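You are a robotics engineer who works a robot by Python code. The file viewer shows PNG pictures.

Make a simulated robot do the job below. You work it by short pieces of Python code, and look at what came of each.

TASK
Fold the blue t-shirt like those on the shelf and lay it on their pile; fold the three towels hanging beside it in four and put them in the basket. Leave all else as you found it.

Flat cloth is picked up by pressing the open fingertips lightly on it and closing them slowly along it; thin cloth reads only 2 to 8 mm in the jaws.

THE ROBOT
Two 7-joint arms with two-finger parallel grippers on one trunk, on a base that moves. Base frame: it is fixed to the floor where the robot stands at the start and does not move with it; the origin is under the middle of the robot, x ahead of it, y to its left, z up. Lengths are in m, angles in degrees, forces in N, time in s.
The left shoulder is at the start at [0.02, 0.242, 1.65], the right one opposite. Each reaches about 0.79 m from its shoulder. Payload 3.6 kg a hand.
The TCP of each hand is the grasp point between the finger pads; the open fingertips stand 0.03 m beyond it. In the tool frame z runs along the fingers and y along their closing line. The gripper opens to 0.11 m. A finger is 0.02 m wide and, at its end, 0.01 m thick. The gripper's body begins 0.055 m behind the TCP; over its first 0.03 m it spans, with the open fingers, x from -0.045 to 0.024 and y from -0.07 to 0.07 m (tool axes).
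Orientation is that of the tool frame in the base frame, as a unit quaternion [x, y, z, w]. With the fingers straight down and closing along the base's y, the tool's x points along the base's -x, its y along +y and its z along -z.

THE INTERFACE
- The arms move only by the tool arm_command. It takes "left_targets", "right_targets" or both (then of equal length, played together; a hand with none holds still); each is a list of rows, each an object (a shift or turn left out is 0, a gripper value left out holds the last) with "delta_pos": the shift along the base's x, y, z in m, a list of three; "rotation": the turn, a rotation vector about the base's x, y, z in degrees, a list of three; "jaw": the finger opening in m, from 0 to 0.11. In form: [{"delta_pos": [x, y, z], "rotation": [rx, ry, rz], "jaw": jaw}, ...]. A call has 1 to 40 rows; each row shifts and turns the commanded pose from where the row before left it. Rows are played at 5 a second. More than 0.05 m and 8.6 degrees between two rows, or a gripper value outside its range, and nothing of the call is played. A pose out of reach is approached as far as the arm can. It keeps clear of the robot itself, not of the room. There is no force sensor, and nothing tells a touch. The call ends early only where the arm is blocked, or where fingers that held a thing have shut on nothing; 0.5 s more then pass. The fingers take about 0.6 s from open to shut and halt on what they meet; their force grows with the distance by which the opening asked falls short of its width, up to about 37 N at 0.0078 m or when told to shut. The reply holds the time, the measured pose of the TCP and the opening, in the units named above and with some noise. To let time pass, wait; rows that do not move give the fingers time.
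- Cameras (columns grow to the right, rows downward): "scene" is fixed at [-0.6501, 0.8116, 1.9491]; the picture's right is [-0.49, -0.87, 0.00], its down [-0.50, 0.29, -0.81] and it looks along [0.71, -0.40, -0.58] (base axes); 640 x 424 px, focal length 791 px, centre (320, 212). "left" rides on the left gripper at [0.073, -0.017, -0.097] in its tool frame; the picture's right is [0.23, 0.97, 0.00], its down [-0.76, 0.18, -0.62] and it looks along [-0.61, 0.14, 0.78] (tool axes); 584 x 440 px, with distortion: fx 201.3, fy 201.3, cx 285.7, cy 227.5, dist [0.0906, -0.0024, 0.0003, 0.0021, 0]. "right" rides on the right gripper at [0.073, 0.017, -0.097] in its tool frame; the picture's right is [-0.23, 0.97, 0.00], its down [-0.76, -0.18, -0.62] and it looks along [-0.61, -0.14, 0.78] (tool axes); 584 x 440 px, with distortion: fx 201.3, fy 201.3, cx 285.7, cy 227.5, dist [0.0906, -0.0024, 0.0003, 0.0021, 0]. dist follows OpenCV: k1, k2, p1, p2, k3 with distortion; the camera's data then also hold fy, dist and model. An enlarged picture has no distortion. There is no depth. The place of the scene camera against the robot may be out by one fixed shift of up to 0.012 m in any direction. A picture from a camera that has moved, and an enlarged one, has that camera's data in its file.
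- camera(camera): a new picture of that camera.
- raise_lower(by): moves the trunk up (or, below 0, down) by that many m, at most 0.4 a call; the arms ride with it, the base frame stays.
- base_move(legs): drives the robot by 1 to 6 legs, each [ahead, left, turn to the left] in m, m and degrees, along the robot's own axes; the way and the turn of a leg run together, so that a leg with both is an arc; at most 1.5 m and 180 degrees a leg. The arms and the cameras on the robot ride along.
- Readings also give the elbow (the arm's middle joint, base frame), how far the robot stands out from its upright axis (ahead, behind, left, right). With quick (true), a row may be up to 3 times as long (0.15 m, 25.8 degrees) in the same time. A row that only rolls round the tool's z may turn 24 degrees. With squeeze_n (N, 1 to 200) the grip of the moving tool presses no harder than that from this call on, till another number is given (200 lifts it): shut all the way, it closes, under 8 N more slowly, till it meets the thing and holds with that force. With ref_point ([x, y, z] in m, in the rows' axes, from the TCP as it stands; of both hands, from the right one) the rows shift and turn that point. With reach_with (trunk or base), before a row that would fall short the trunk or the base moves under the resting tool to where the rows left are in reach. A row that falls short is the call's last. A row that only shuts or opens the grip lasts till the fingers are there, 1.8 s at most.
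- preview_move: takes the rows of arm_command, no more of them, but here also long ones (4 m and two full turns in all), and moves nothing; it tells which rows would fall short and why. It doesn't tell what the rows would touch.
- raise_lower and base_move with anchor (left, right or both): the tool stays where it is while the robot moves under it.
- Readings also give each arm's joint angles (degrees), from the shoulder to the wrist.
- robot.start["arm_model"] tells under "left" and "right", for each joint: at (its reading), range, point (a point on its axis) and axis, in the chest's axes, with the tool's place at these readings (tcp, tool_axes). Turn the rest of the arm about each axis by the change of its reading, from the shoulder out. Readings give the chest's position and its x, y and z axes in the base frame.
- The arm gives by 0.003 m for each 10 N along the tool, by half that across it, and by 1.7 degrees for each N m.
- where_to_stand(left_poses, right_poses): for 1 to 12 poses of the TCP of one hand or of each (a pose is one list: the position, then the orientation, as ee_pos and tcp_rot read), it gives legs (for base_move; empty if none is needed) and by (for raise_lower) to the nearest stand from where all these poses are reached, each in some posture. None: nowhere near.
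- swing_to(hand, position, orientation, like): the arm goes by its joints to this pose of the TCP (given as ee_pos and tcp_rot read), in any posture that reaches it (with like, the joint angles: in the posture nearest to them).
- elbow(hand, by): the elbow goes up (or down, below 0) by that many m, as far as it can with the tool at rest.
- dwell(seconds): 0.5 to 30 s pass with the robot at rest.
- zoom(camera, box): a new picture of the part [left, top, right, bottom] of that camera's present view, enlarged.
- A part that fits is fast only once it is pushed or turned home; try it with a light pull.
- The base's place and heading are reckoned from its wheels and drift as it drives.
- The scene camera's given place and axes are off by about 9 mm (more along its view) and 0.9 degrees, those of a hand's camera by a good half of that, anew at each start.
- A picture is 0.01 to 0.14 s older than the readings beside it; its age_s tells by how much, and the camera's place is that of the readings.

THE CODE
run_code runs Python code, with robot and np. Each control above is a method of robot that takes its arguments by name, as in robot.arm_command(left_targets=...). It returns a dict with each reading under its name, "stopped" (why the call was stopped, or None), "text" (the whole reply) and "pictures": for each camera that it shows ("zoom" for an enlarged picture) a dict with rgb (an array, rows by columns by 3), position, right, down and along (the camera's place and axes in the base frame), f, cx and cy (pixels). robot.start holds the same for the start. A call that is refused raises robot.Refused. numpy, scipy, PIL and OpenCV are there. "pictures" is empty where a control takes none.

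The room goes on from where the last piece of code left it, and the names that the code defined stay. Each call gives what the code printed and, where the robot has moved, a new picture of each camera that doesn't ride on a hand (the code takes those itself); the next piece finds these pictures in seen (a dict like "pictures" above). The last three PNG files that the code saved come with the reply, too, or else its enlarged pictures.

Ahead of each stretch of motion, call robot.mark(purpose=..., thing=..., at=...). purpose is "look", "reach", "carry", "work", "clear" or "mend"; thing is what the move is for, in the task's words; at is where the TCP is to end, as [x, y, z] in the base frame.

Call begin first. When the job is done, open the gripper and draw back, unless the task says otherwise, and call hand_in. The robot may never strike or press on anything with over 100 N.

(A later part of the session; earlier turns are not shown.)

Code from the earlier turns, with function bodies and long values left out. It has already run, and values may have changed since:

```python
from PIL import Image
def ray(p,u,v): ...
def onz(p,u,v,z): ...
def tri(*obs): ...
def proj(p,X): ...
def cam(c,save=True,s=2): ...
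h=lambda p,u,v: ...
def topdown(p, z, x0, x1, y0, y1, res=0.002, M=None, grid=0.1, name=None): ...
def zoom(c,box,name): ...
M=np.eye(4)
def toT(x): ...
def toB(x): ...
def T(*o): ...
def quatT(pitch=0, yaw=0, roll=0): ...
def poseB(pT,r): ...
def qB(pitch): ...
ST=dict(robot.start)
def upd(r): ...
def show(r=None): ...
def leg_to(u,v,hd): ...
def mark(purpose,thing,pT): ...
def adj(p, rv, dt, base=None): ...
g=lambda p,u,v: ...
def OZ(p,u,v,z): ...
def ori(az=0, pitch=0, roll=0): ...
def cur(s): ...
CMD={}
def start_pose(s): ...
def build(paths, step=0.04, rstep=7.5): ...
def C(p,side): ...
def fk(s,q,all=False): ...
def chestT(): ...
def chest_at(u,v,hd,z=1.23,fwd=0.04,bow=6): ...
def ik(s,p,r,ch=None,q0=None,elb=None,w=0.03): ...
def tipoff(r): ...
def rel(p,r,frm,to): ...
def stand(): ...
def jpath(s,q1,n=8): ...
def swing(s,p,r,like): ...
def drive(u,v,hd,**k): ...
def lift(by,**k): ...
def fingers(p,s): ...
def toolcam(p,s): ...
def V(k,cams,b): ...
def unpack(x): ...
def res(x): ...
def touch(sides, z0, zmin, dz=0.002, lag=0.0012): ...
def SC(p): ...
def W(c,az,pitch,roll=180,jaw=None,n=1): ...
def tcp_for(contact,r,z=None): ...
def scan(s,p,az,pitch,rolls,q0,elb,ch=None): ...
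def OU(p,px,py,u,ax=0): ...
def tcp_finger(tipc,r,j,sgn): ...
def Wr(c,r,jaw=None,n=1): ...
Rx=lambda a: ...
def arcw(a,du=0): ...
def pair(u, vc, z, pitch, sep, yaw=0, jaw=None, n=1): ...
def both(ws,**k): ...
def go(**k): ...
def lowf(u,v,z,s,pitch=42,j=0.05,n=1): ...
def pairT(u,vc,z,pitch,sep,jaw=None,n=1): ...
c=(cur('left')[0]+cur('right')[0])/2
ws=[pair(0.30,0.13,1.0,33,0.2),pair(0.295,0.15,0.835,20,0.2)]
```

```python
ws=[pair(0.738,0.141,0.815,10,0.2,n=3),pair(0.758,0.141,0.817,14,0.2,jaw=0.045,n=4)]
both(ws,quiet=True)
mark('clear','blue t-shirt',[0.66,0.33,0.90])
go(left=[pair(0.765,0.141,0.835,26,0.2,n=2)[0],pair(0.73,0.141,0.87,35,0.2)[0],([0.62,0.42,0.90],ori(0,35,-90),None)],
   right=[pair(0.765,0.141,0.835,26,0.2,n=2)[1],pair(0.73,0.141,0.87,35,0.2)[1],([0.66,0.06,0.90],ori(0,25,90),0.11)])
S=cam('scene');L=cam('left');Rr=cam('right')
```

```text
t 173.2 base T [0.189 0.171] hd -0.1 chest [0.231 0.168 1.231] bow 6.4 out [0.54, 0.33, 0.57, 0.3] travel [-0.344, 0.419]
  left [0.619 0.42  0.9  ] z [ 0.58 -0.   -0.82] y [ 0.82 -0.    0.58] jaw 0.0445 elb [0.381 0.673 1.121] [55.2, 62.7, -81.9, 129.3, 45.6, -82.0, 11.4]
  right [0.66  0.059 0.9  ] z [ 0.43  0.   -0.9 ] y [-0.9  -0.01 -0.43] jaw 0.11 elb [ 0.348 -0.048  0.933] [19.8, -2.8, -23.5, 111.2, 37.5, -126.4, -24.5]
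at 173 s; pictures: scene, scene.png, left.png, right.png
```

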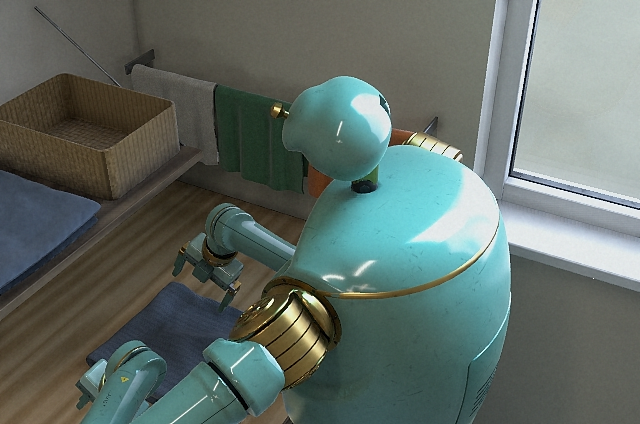

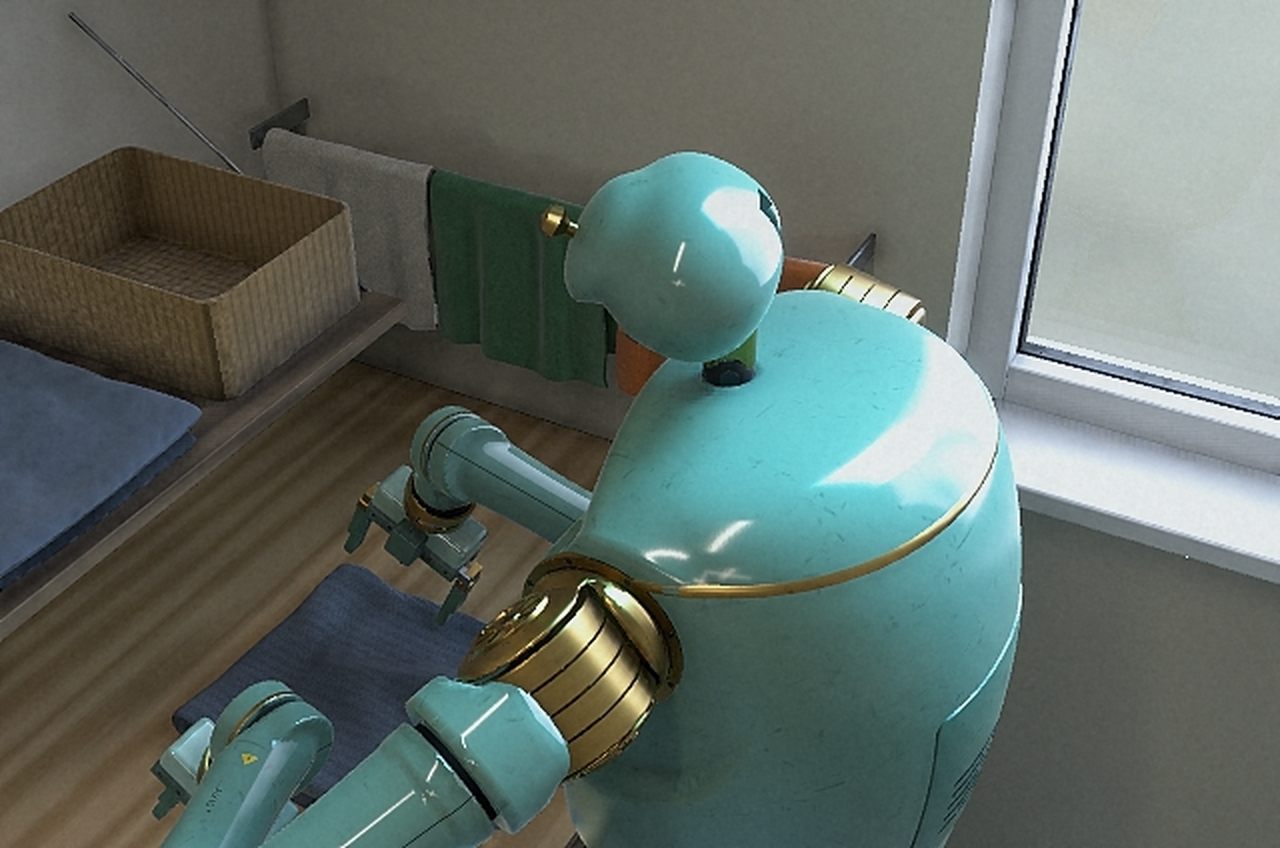

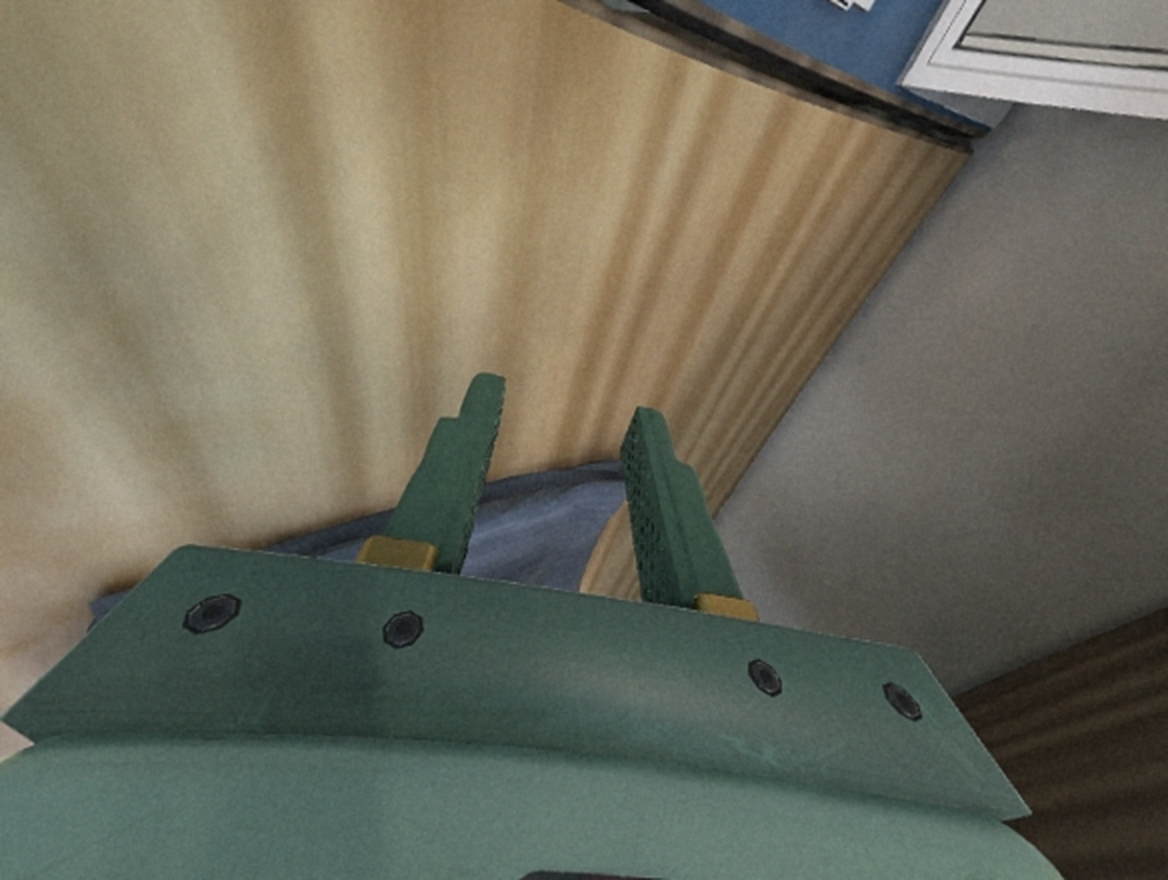

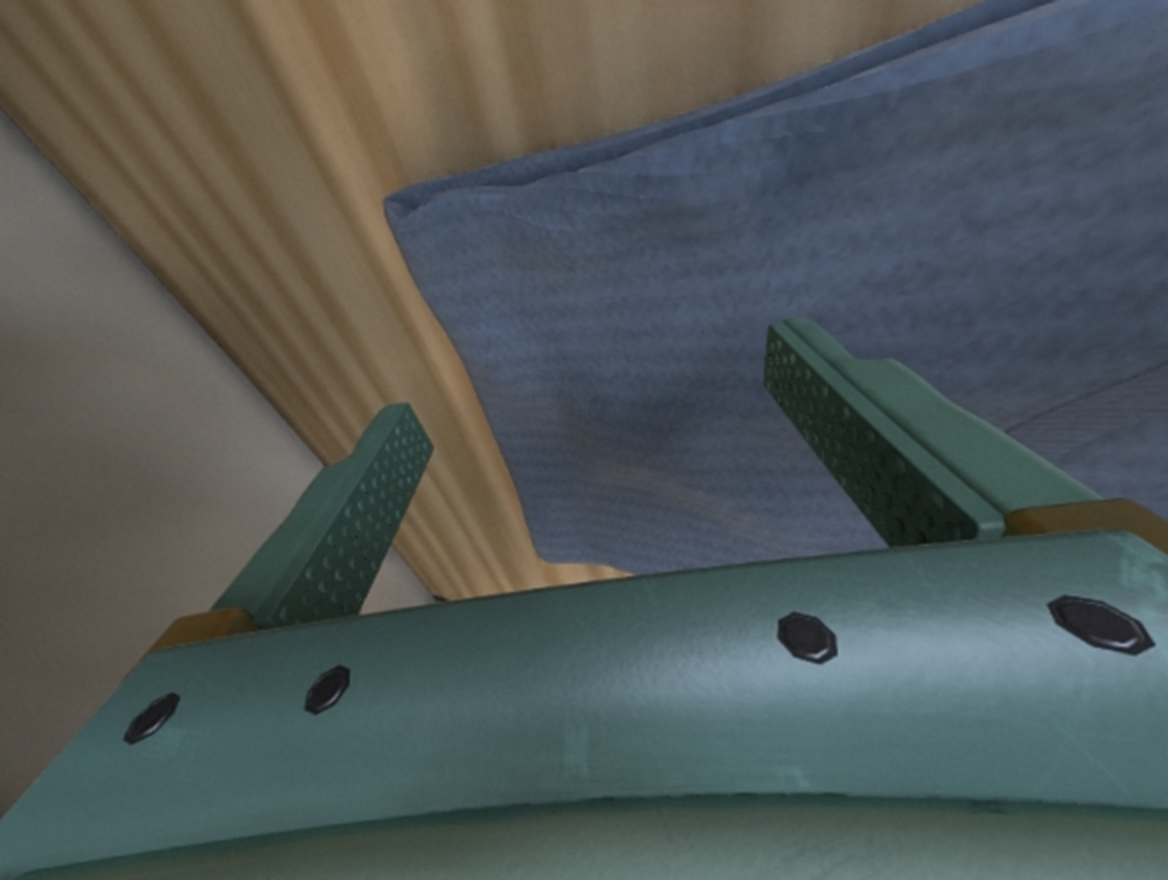

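```python
Lc=C(L,'l');Rc=C(Rr,'r')
print('far R',OZ(*h(Rc,385,203),0.79),'far L',OZ(*h(Rc,543,562),0.80),OZ(*h(Lc,620,463),0.79),'near L',OZ(*h(Lc,90,603),0.787),'side R',OZ(*h(Rc,1000,3),0.79))
ctr=np.array([0.615,0.142])
def V3(z,roll,jaw=None,n=1,c=None): 
    c=ctr if c is None else c
    return ([c[0],c[1],z+0.03],ori(0,0,roll),jaw,n)
go(right=[V3(0.84,90),V3(0.80,90),V3(0.795,0),V3(0.795,-90)],preview=True)
scan('right',[0.615,0.142,0.825],0,0,[90,0,-90],ST['right_joint angles'],[0.4,-0.12,1.0])
```

```text
far R [0.813 0.006 0.79 ] far L [0.801 0.298 0.8  ] [0.794 0.278 0.79 ] near L [0.484 0.288 0.787] side R [0.587 0.001 0.79 ]
29 rows; right hand would fall short: row 29 (row 29: the arm would meet the robot's body; short by 0.0 m and 4.0 degrees; another posture of the arm reaches the last pose; with reach_with the robot looks for a place from which the rows are in reach)
right 90 [  41.    7.  -56.   87.   78. -126.   11.] 0.0 elb [ 0.44 -0.09  0.98]
right 0 [  41.    7.  -56.   87.   78. -126.  101.] 0.0 elb [ 0.44 -0.09  0.98]
right -90 [  24.  -14.  -25.   87.   48. -139.  170.] 0.0 elb [0.36 0.01 0.95]
at 173 s; pictures: scene
```

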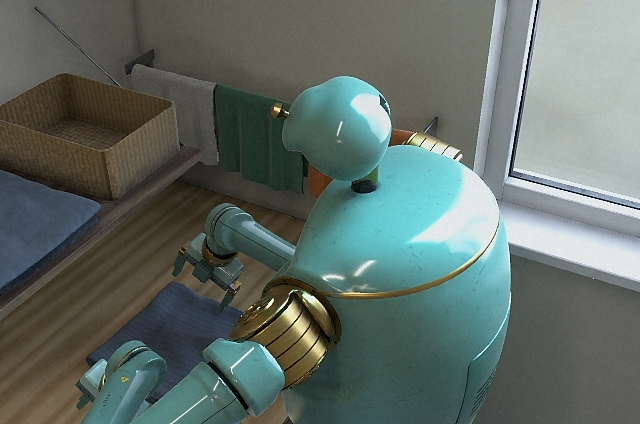

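```python
ctr=np.array([0.638,0.144])
mark('work','blue t-shirt',[0.638,0.144,0.822])
go(right=[V3(0.845,115),V3(0.80,125,n=3)],rstep=8.4,quiet=True)
touch(['right'],{'right':0.0002},{'right':0.812},dz=0.0025,lag=0.0009)
zp=CMD['right'][0][2]-0.03
go(right=[V3(zp,65,n=8)])
S=cam('scene');L=cam('left');Rr=cam('right')
```

```text
{'right': [(np.float64(0.8275), np.float64(-0.0001)), (np.float64(0.825), np.float64(0.0002)), (np.float64(0.8225), np.float64(0.0002)), (np.float64(0.82), np.float64(0.0016))]}
t 181.3 base T [0.189 0.171] hd -0.1 chest [0.23  0.168 1.231] bow 6.4 out [0.51, 0.33, 0.57, 0.31] travel [-0.344, 0.419]
  left [0.618 0.421 0.9  ] z [ 0.58 -0.   -0.81] y [ 0.81 -0.    0.58] jaw 0.0445 elb [0.382 0.672 1.121] [55.2, 62.6, -81.9, 129.2, 45.7, -82.1, 11.4]
  right [0.637 0.144 0.821] z [-0. -0. -1.] y [-0.91  0.42  0.  ] jaw 0.11 elb [ 0.429 -0.053  0.973] [37.6, -0.3, -45.0, 80.5, 68.7, -129.6, 26.9]
at 184 s; pictures: scene, scene.png, left.png, right.png
```

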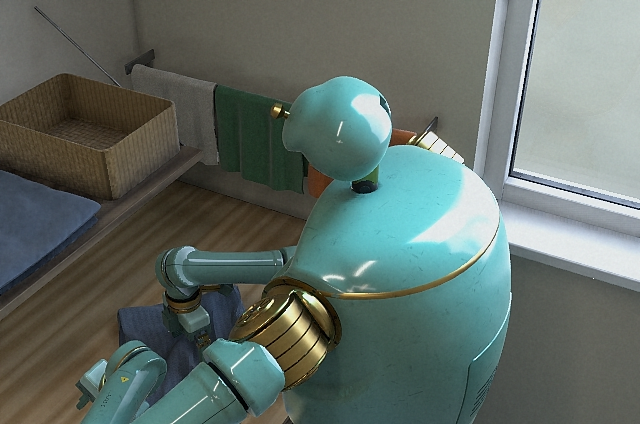

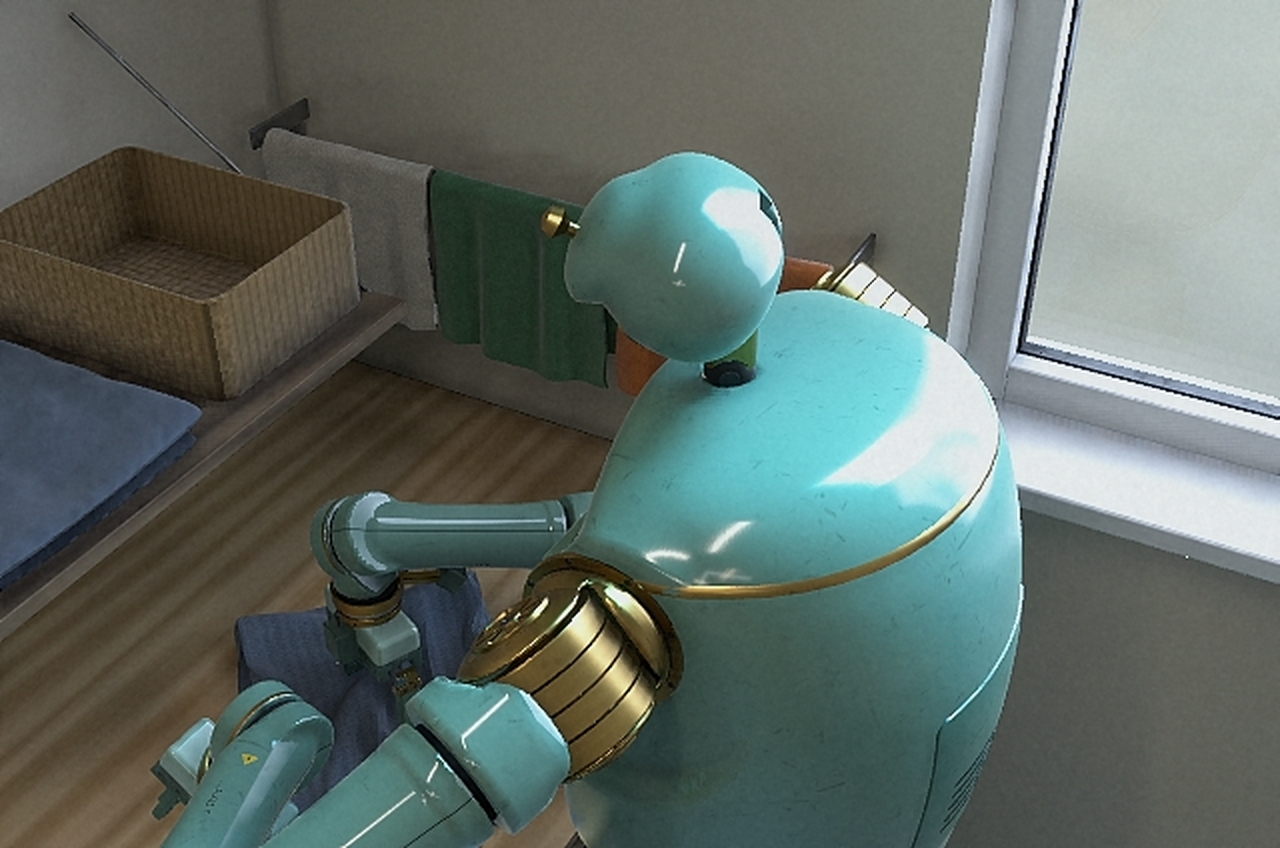

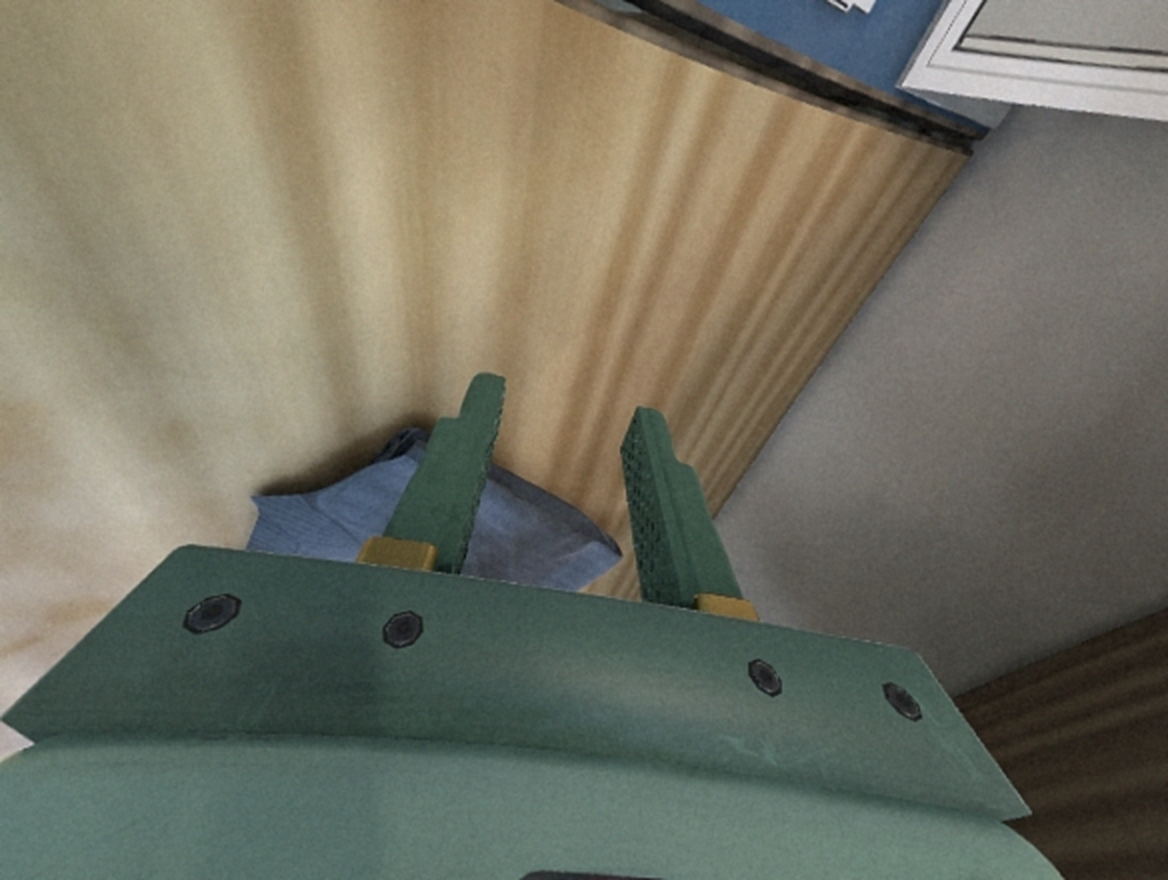

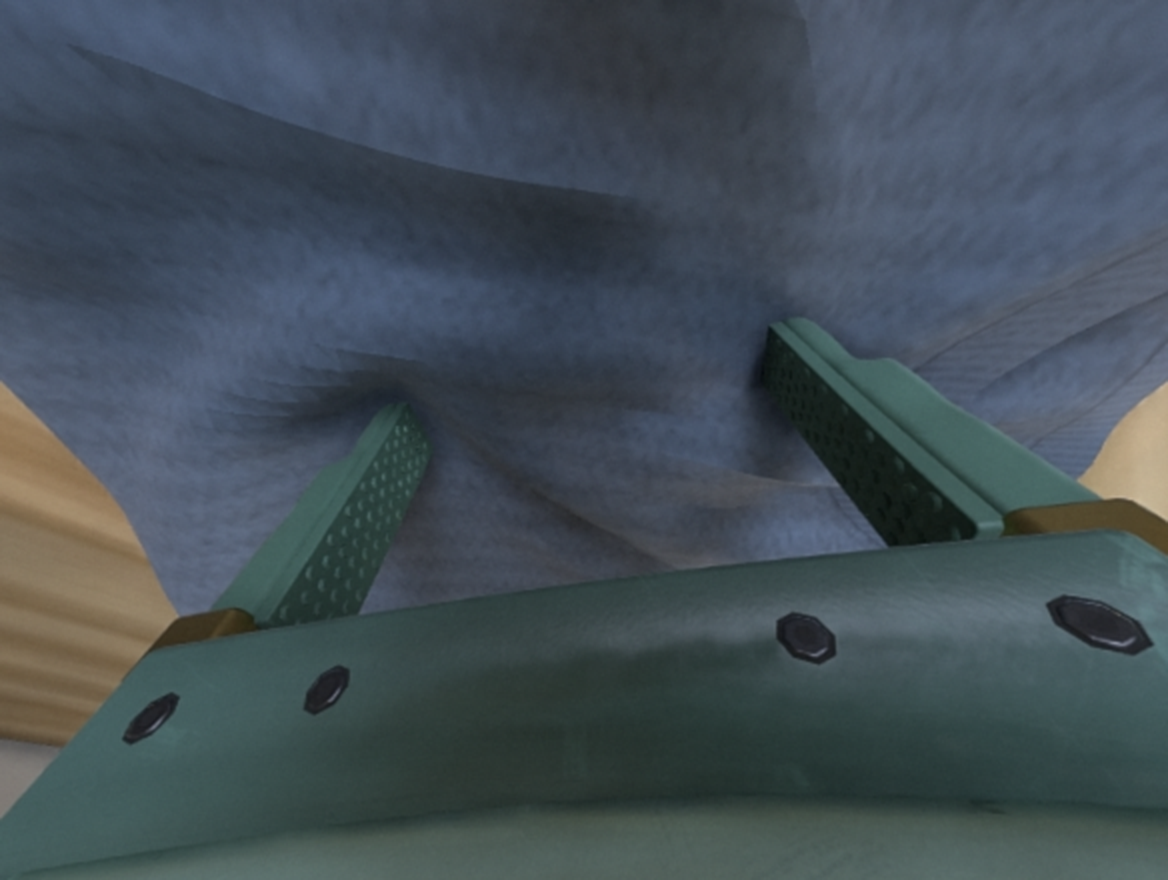

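```python
a=topdown(SC(S),0.80,0.38,0.9,-0.12,0.4,M=M,res=0.001,grid=0.05);b=topdown(C(Rr,'r'),0.80,0.38,0.9,-0.12,0.4,M=M,res=0.001,grid=0.05);c=topdown(C(L,'l'),0.795,0.38,0.9,-0.12,0.4,M=M,res=0.001,grid=0.05)
Image.fromarray(np.hstack([a,b,c])).save('a.png')
```

```text
at 184 s; pictures: a.png
```

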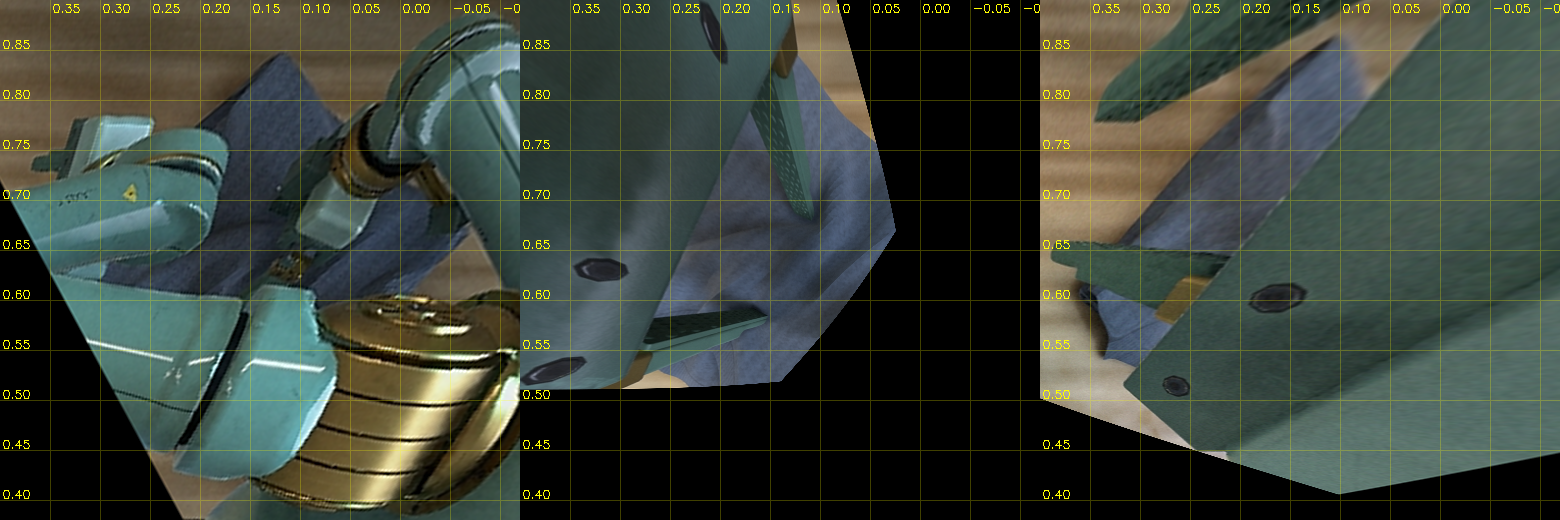

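```python
go(right=[V3(zp,-15,n=11),V3(zp,-58,n=6)])
S=cam('scene');L=cam('left',False);Rr=cam('right')
a=topdown(SC(S),0.80,0.38,0.9,-0.12,0.4,M=M,res=0.001,grid=0.05);b=topdown(C(Rr,'r'),0.80,0.38,0.9,-0.12,0.4,M=M,res=0.001,grid=0.05);c=topdown(C(L,'l'),0.795,0.38,0.9,-0.12,0.4,M=M,res=0.001,grid=0.05)
Image.fromarray(np.hstack([a,b,c])).save('a.png')
```

```text
t 190.2 base T [0.189 0.171] hd -0.1 chest [0.231 0.168 1.231] bow 6.4 out [0.51, 0.33, 0.57, 0.3] travel [-0.344, 0.419]
  left [0.618 0.42  0.9  ] z [ 0.58 -0.   -0.81] y [ 0.81 -0.    0.58] jaw 0.0445 elb [0.382 0.672 1.121] [55.2, 62.6, -81.8, 129.3, 45.7, -82.2, 11.4]
  right [0.636 0.144 0.821] z [-0.  0. -1.] y [0.85 0.53 0.  ] jaw 0.11 elb [ 0.391 -0.001  0.959] [29.3, -11.0, -28.7, 81.0, 52.2, -134.8, 139.0]
at 190 s; pictures: scene, scene.png, right.png, a.png
```

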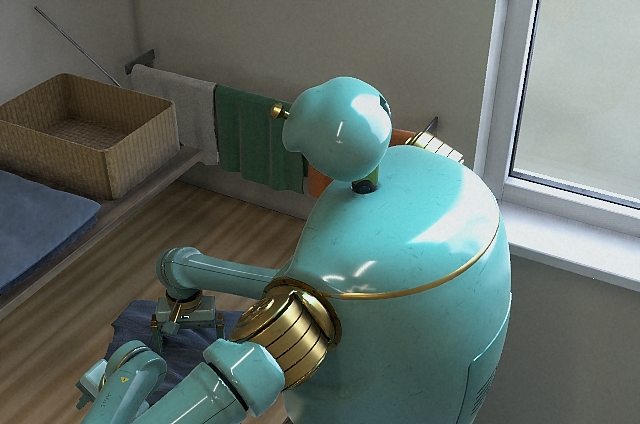

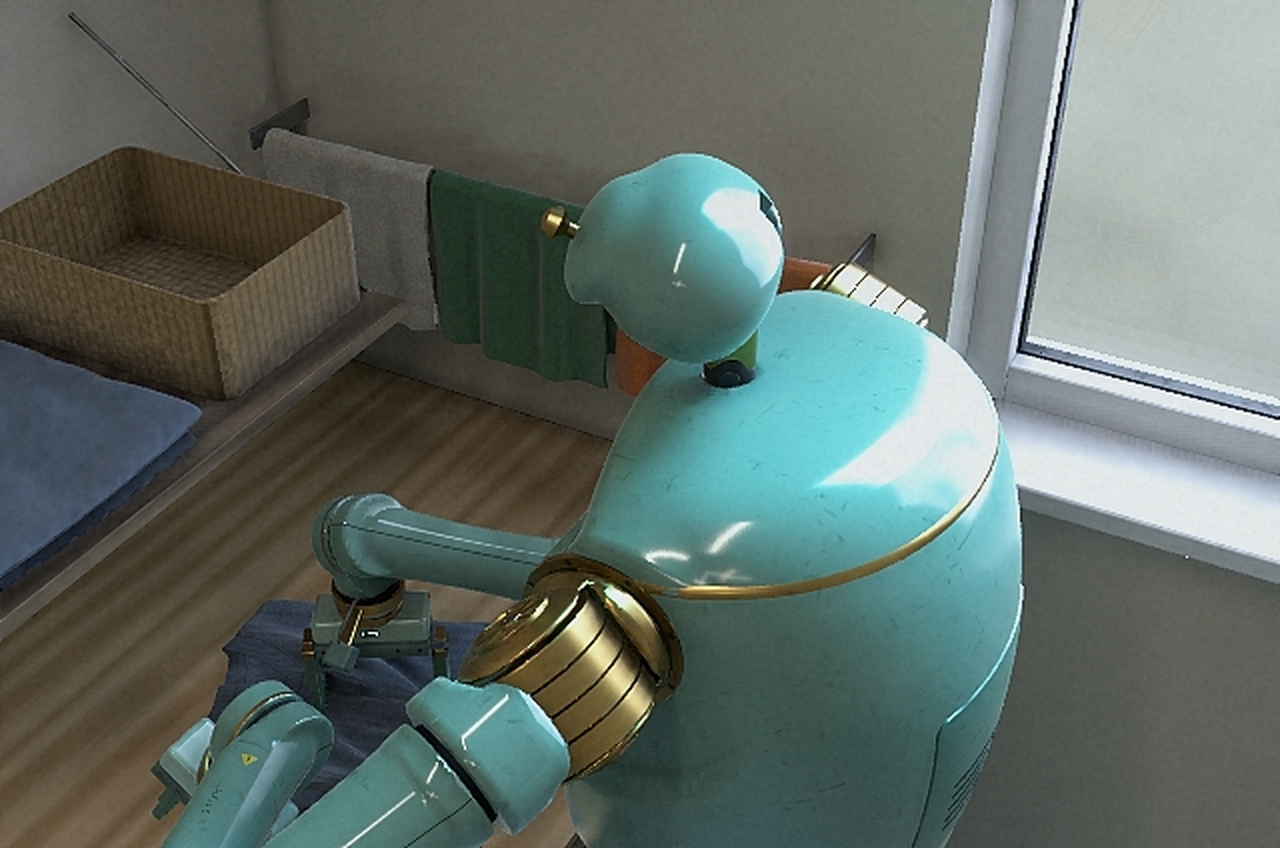

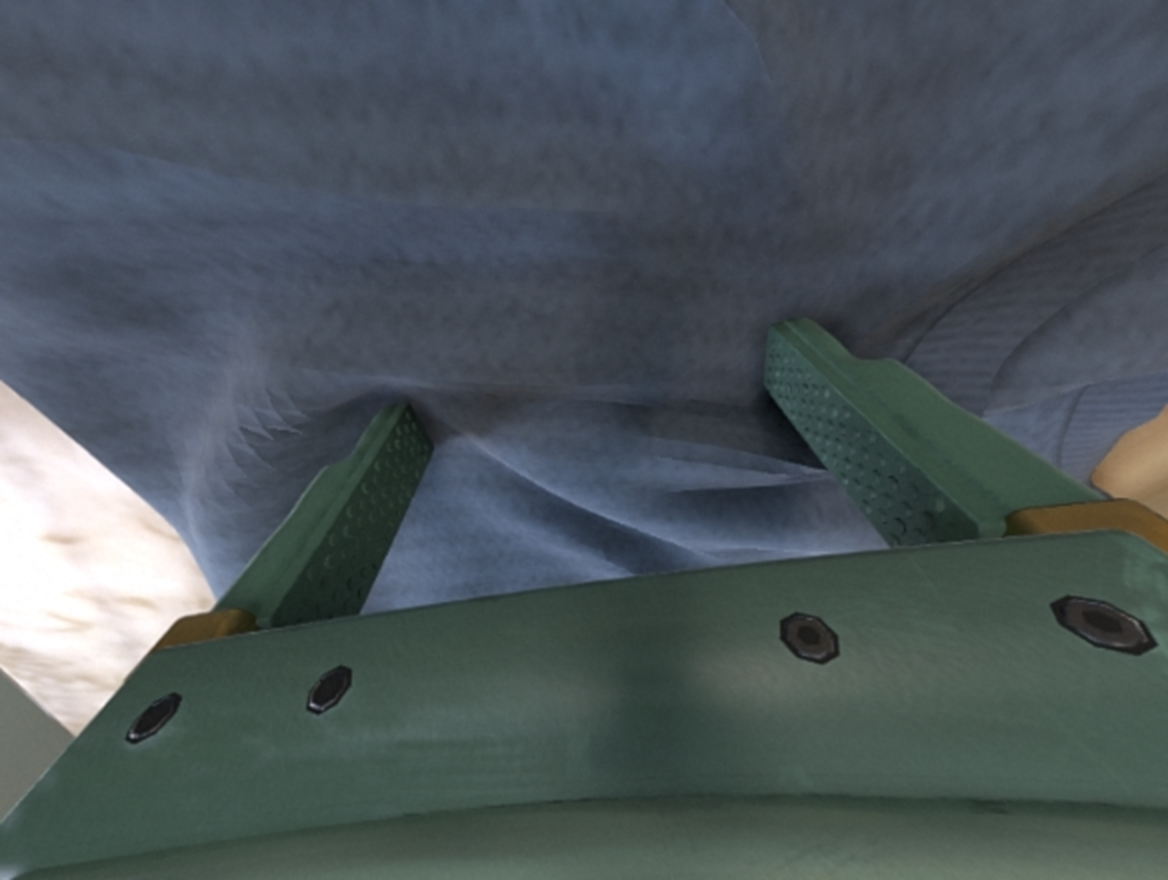

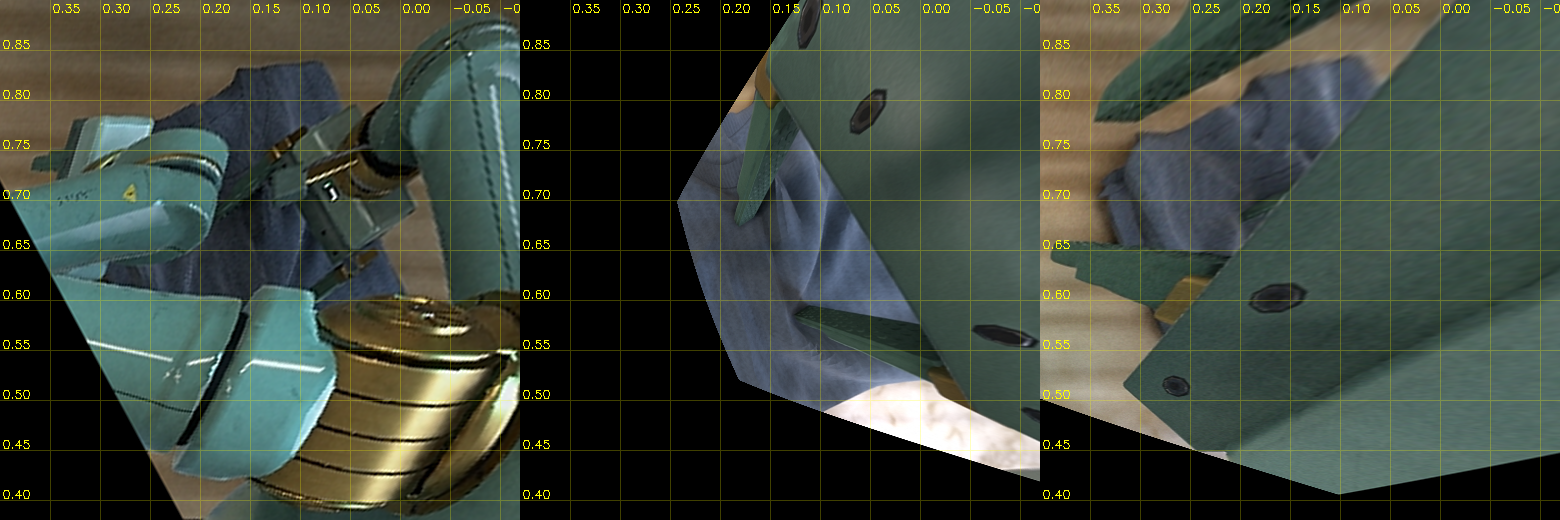

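```python
go(right=[V3(zp,-82,n=4),V3(zp,-60,n=4)])
S=cam('scene');L=cam('left',False);Rr=cam('right')
a=topdown(SC(S),0.80,0.38,0.9,-0.12,0.4,M=M,res=0.001,grid=0.05);b=topdown(C(Rr,'r'),0.80,0.38,0.9,-0.12,0.4,M=M,res=0.001,grid=0.05);c=topdown(C(L,'l'),0.795,0.38,0.9,-0.12,0.4,M=M,res=0.001,grid=0.05)
Image.fromarray(np.hstack([a,b,c])).save('a.png')
```

```text
t 192.4 base T [0.189 0.171] hd -0.1 chest [0.231 0.168 1.231] bow 6.4 out [0.51, 0.33, 0.57, 0.3] travel [-0.344, 0.419]
  left [0.618 0.421 0.9  ] z [ 0.58 -0.   -0.81] y [ 0.81 -0.    0.58] jaw 0.0445 elb [0.382 0.672 1.12 ] [55.3, 62.6, -81.8, 129.3, 45.8, -82.2, 11.4]
  right [0.637 0.144 0.821] z [-0. -0. -1.] y [ 0.87  0.5  -0.  ] jaw 0.11 elb [ 0.401 -0.016  0.961] [31.4, -8.0, -33.0, 80.7, 57.2, -134.4, 144.9]
at 192 s; pictures: scene, scene.png, right.png, a.png
```

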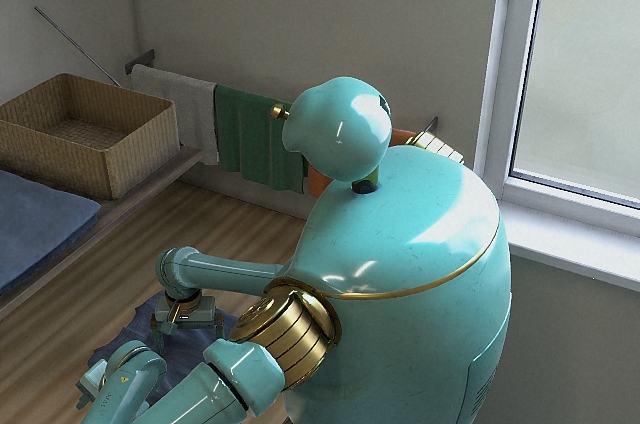

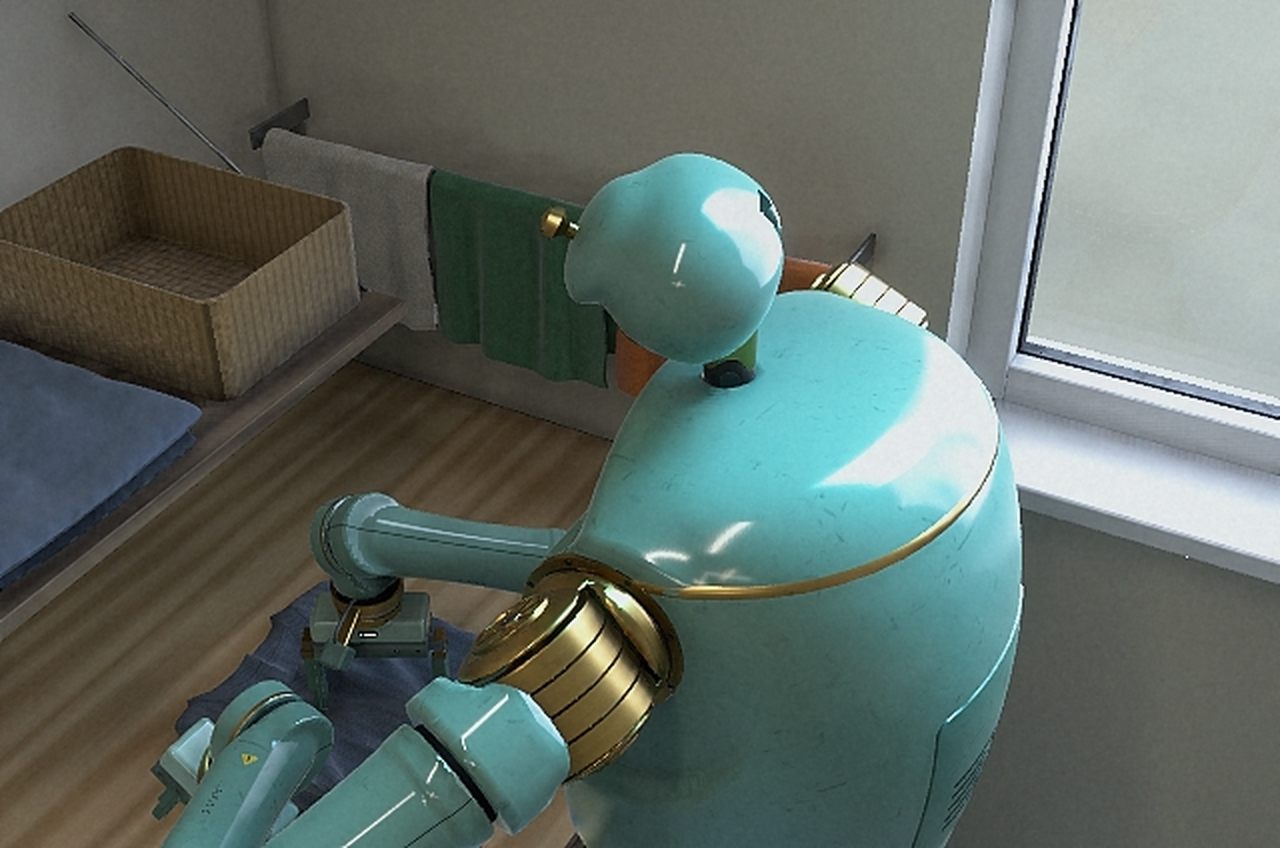

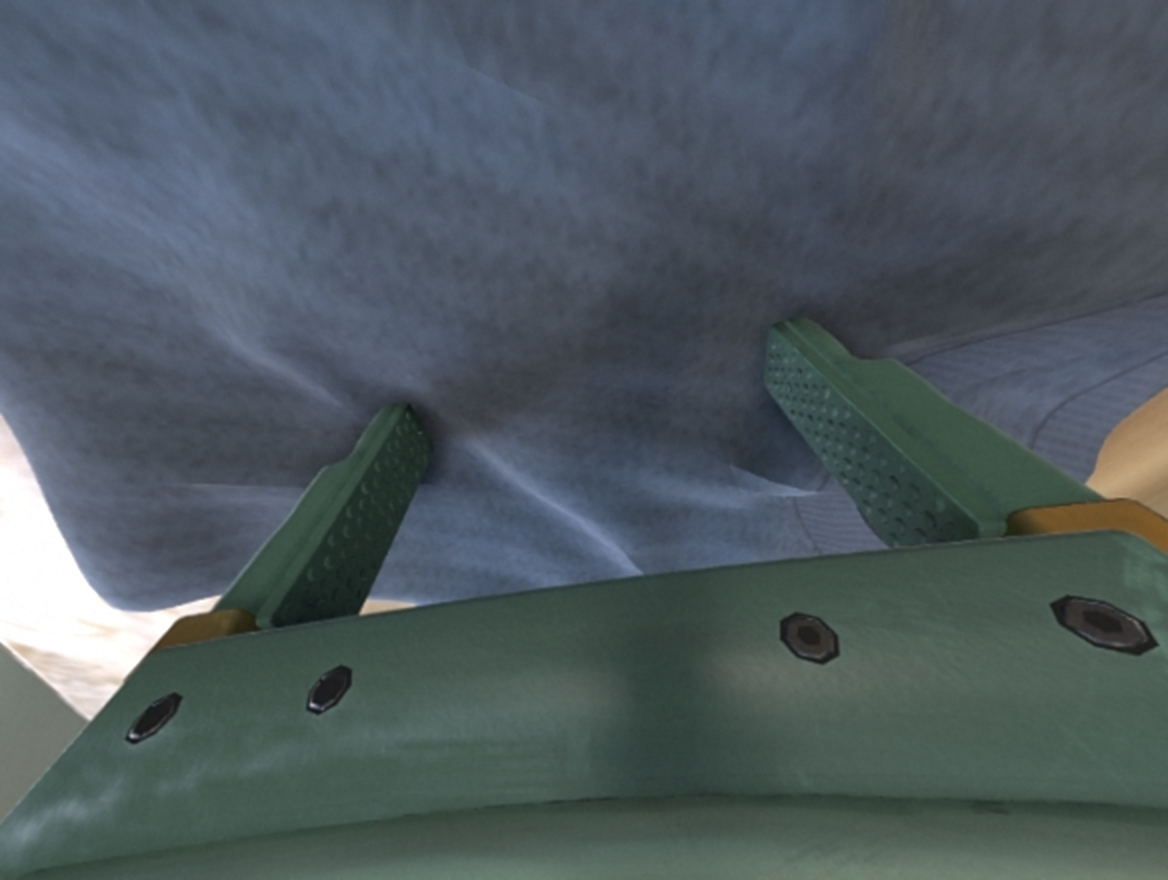

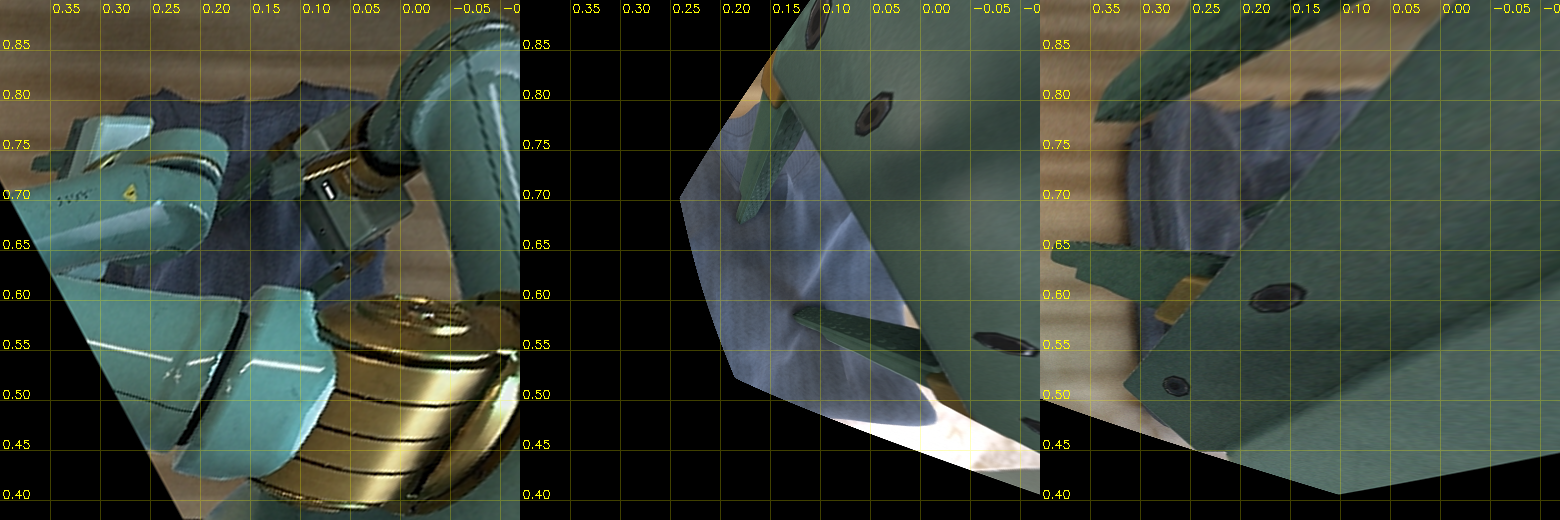

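```python
mark('work','blue t-shirt',[0.50,0.144,0.822])
drive(0.052,0.171,0)
mark('reach','blue t-shirt',[0.345,0.05,0.79])
p=cur('right')[0]
go(right=[(p+[0,0,0.03],None,None,2),([0.54,0.06,0.92],ori(0,25,10),0.1),([0.555,0.05,0.92],ori(0,45,90),0.1)],left=[(None,None,None),([0.52,0.33,0.91],ori(0,40,-90),0.08),([0.555,0.25,0.92],ori(0,45,-90),0.1)],rstep=8.4,quiet=True)
drive(-0.12,0.16,0)
S=cam('scene');L=cam('left');Rr=cam('right')
```

```text
t 199.8 base T [0.056 0.168] hd 0.1 chest [0.095 0.168 1.23 ] bow 6.4 out [0.51, 0.32, 0.57, 0.3] travel [-0.344, 0.419]
  left [0.483 0.422 0.9  ] z [ 0.58 -0.   -0.82] y [ 0.82 -0.    0.58] jaw 0.0445 elb [0.246 0.674 1.12 ] [55.3, 62.6, -81.8, 129.3, 45.8, -82.2, 11.4]
  right [0.502 0.145 0.821] z [-0. -0. -1.] y [ 0.87  0.5  -0.  ] jaw 0.11 elb [ 0.267 -0.015  0.961] [31.4, -7.9, -33.0, 80.6, 57.2, -134.2, 144.8]
t 206.1 base T [-0.123  0.161] hd -0.2 chest [-0.083  0.161  1.231] bow 6.3 out [0.56, 0.31, 0.42, 0.46] travel [-0.344, 0.419]
  left [0.377 0.242 0.92 ] z [ 0.71 -0.   -0.71] y [ 0.71 -0.    0.71] jaw 0.1004 elb [0.171 0.523 1.057] [58.9, 28.0, -81.1, 111.7, 43.7, -102.9, 23.2]
  right [0.376 0.041 0.92 ] z [ 0.71 -0.   -0.71] y [-0.71  0.   -0.71] jaw 0.1009 elb [ 0.143 -0.23   1.047] [53.6, 33.4, -74.8, 114.8, 41.3, -99.8, 16.6]
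at 206 s; pictures: scene, scene.png, left.png, right.png
```

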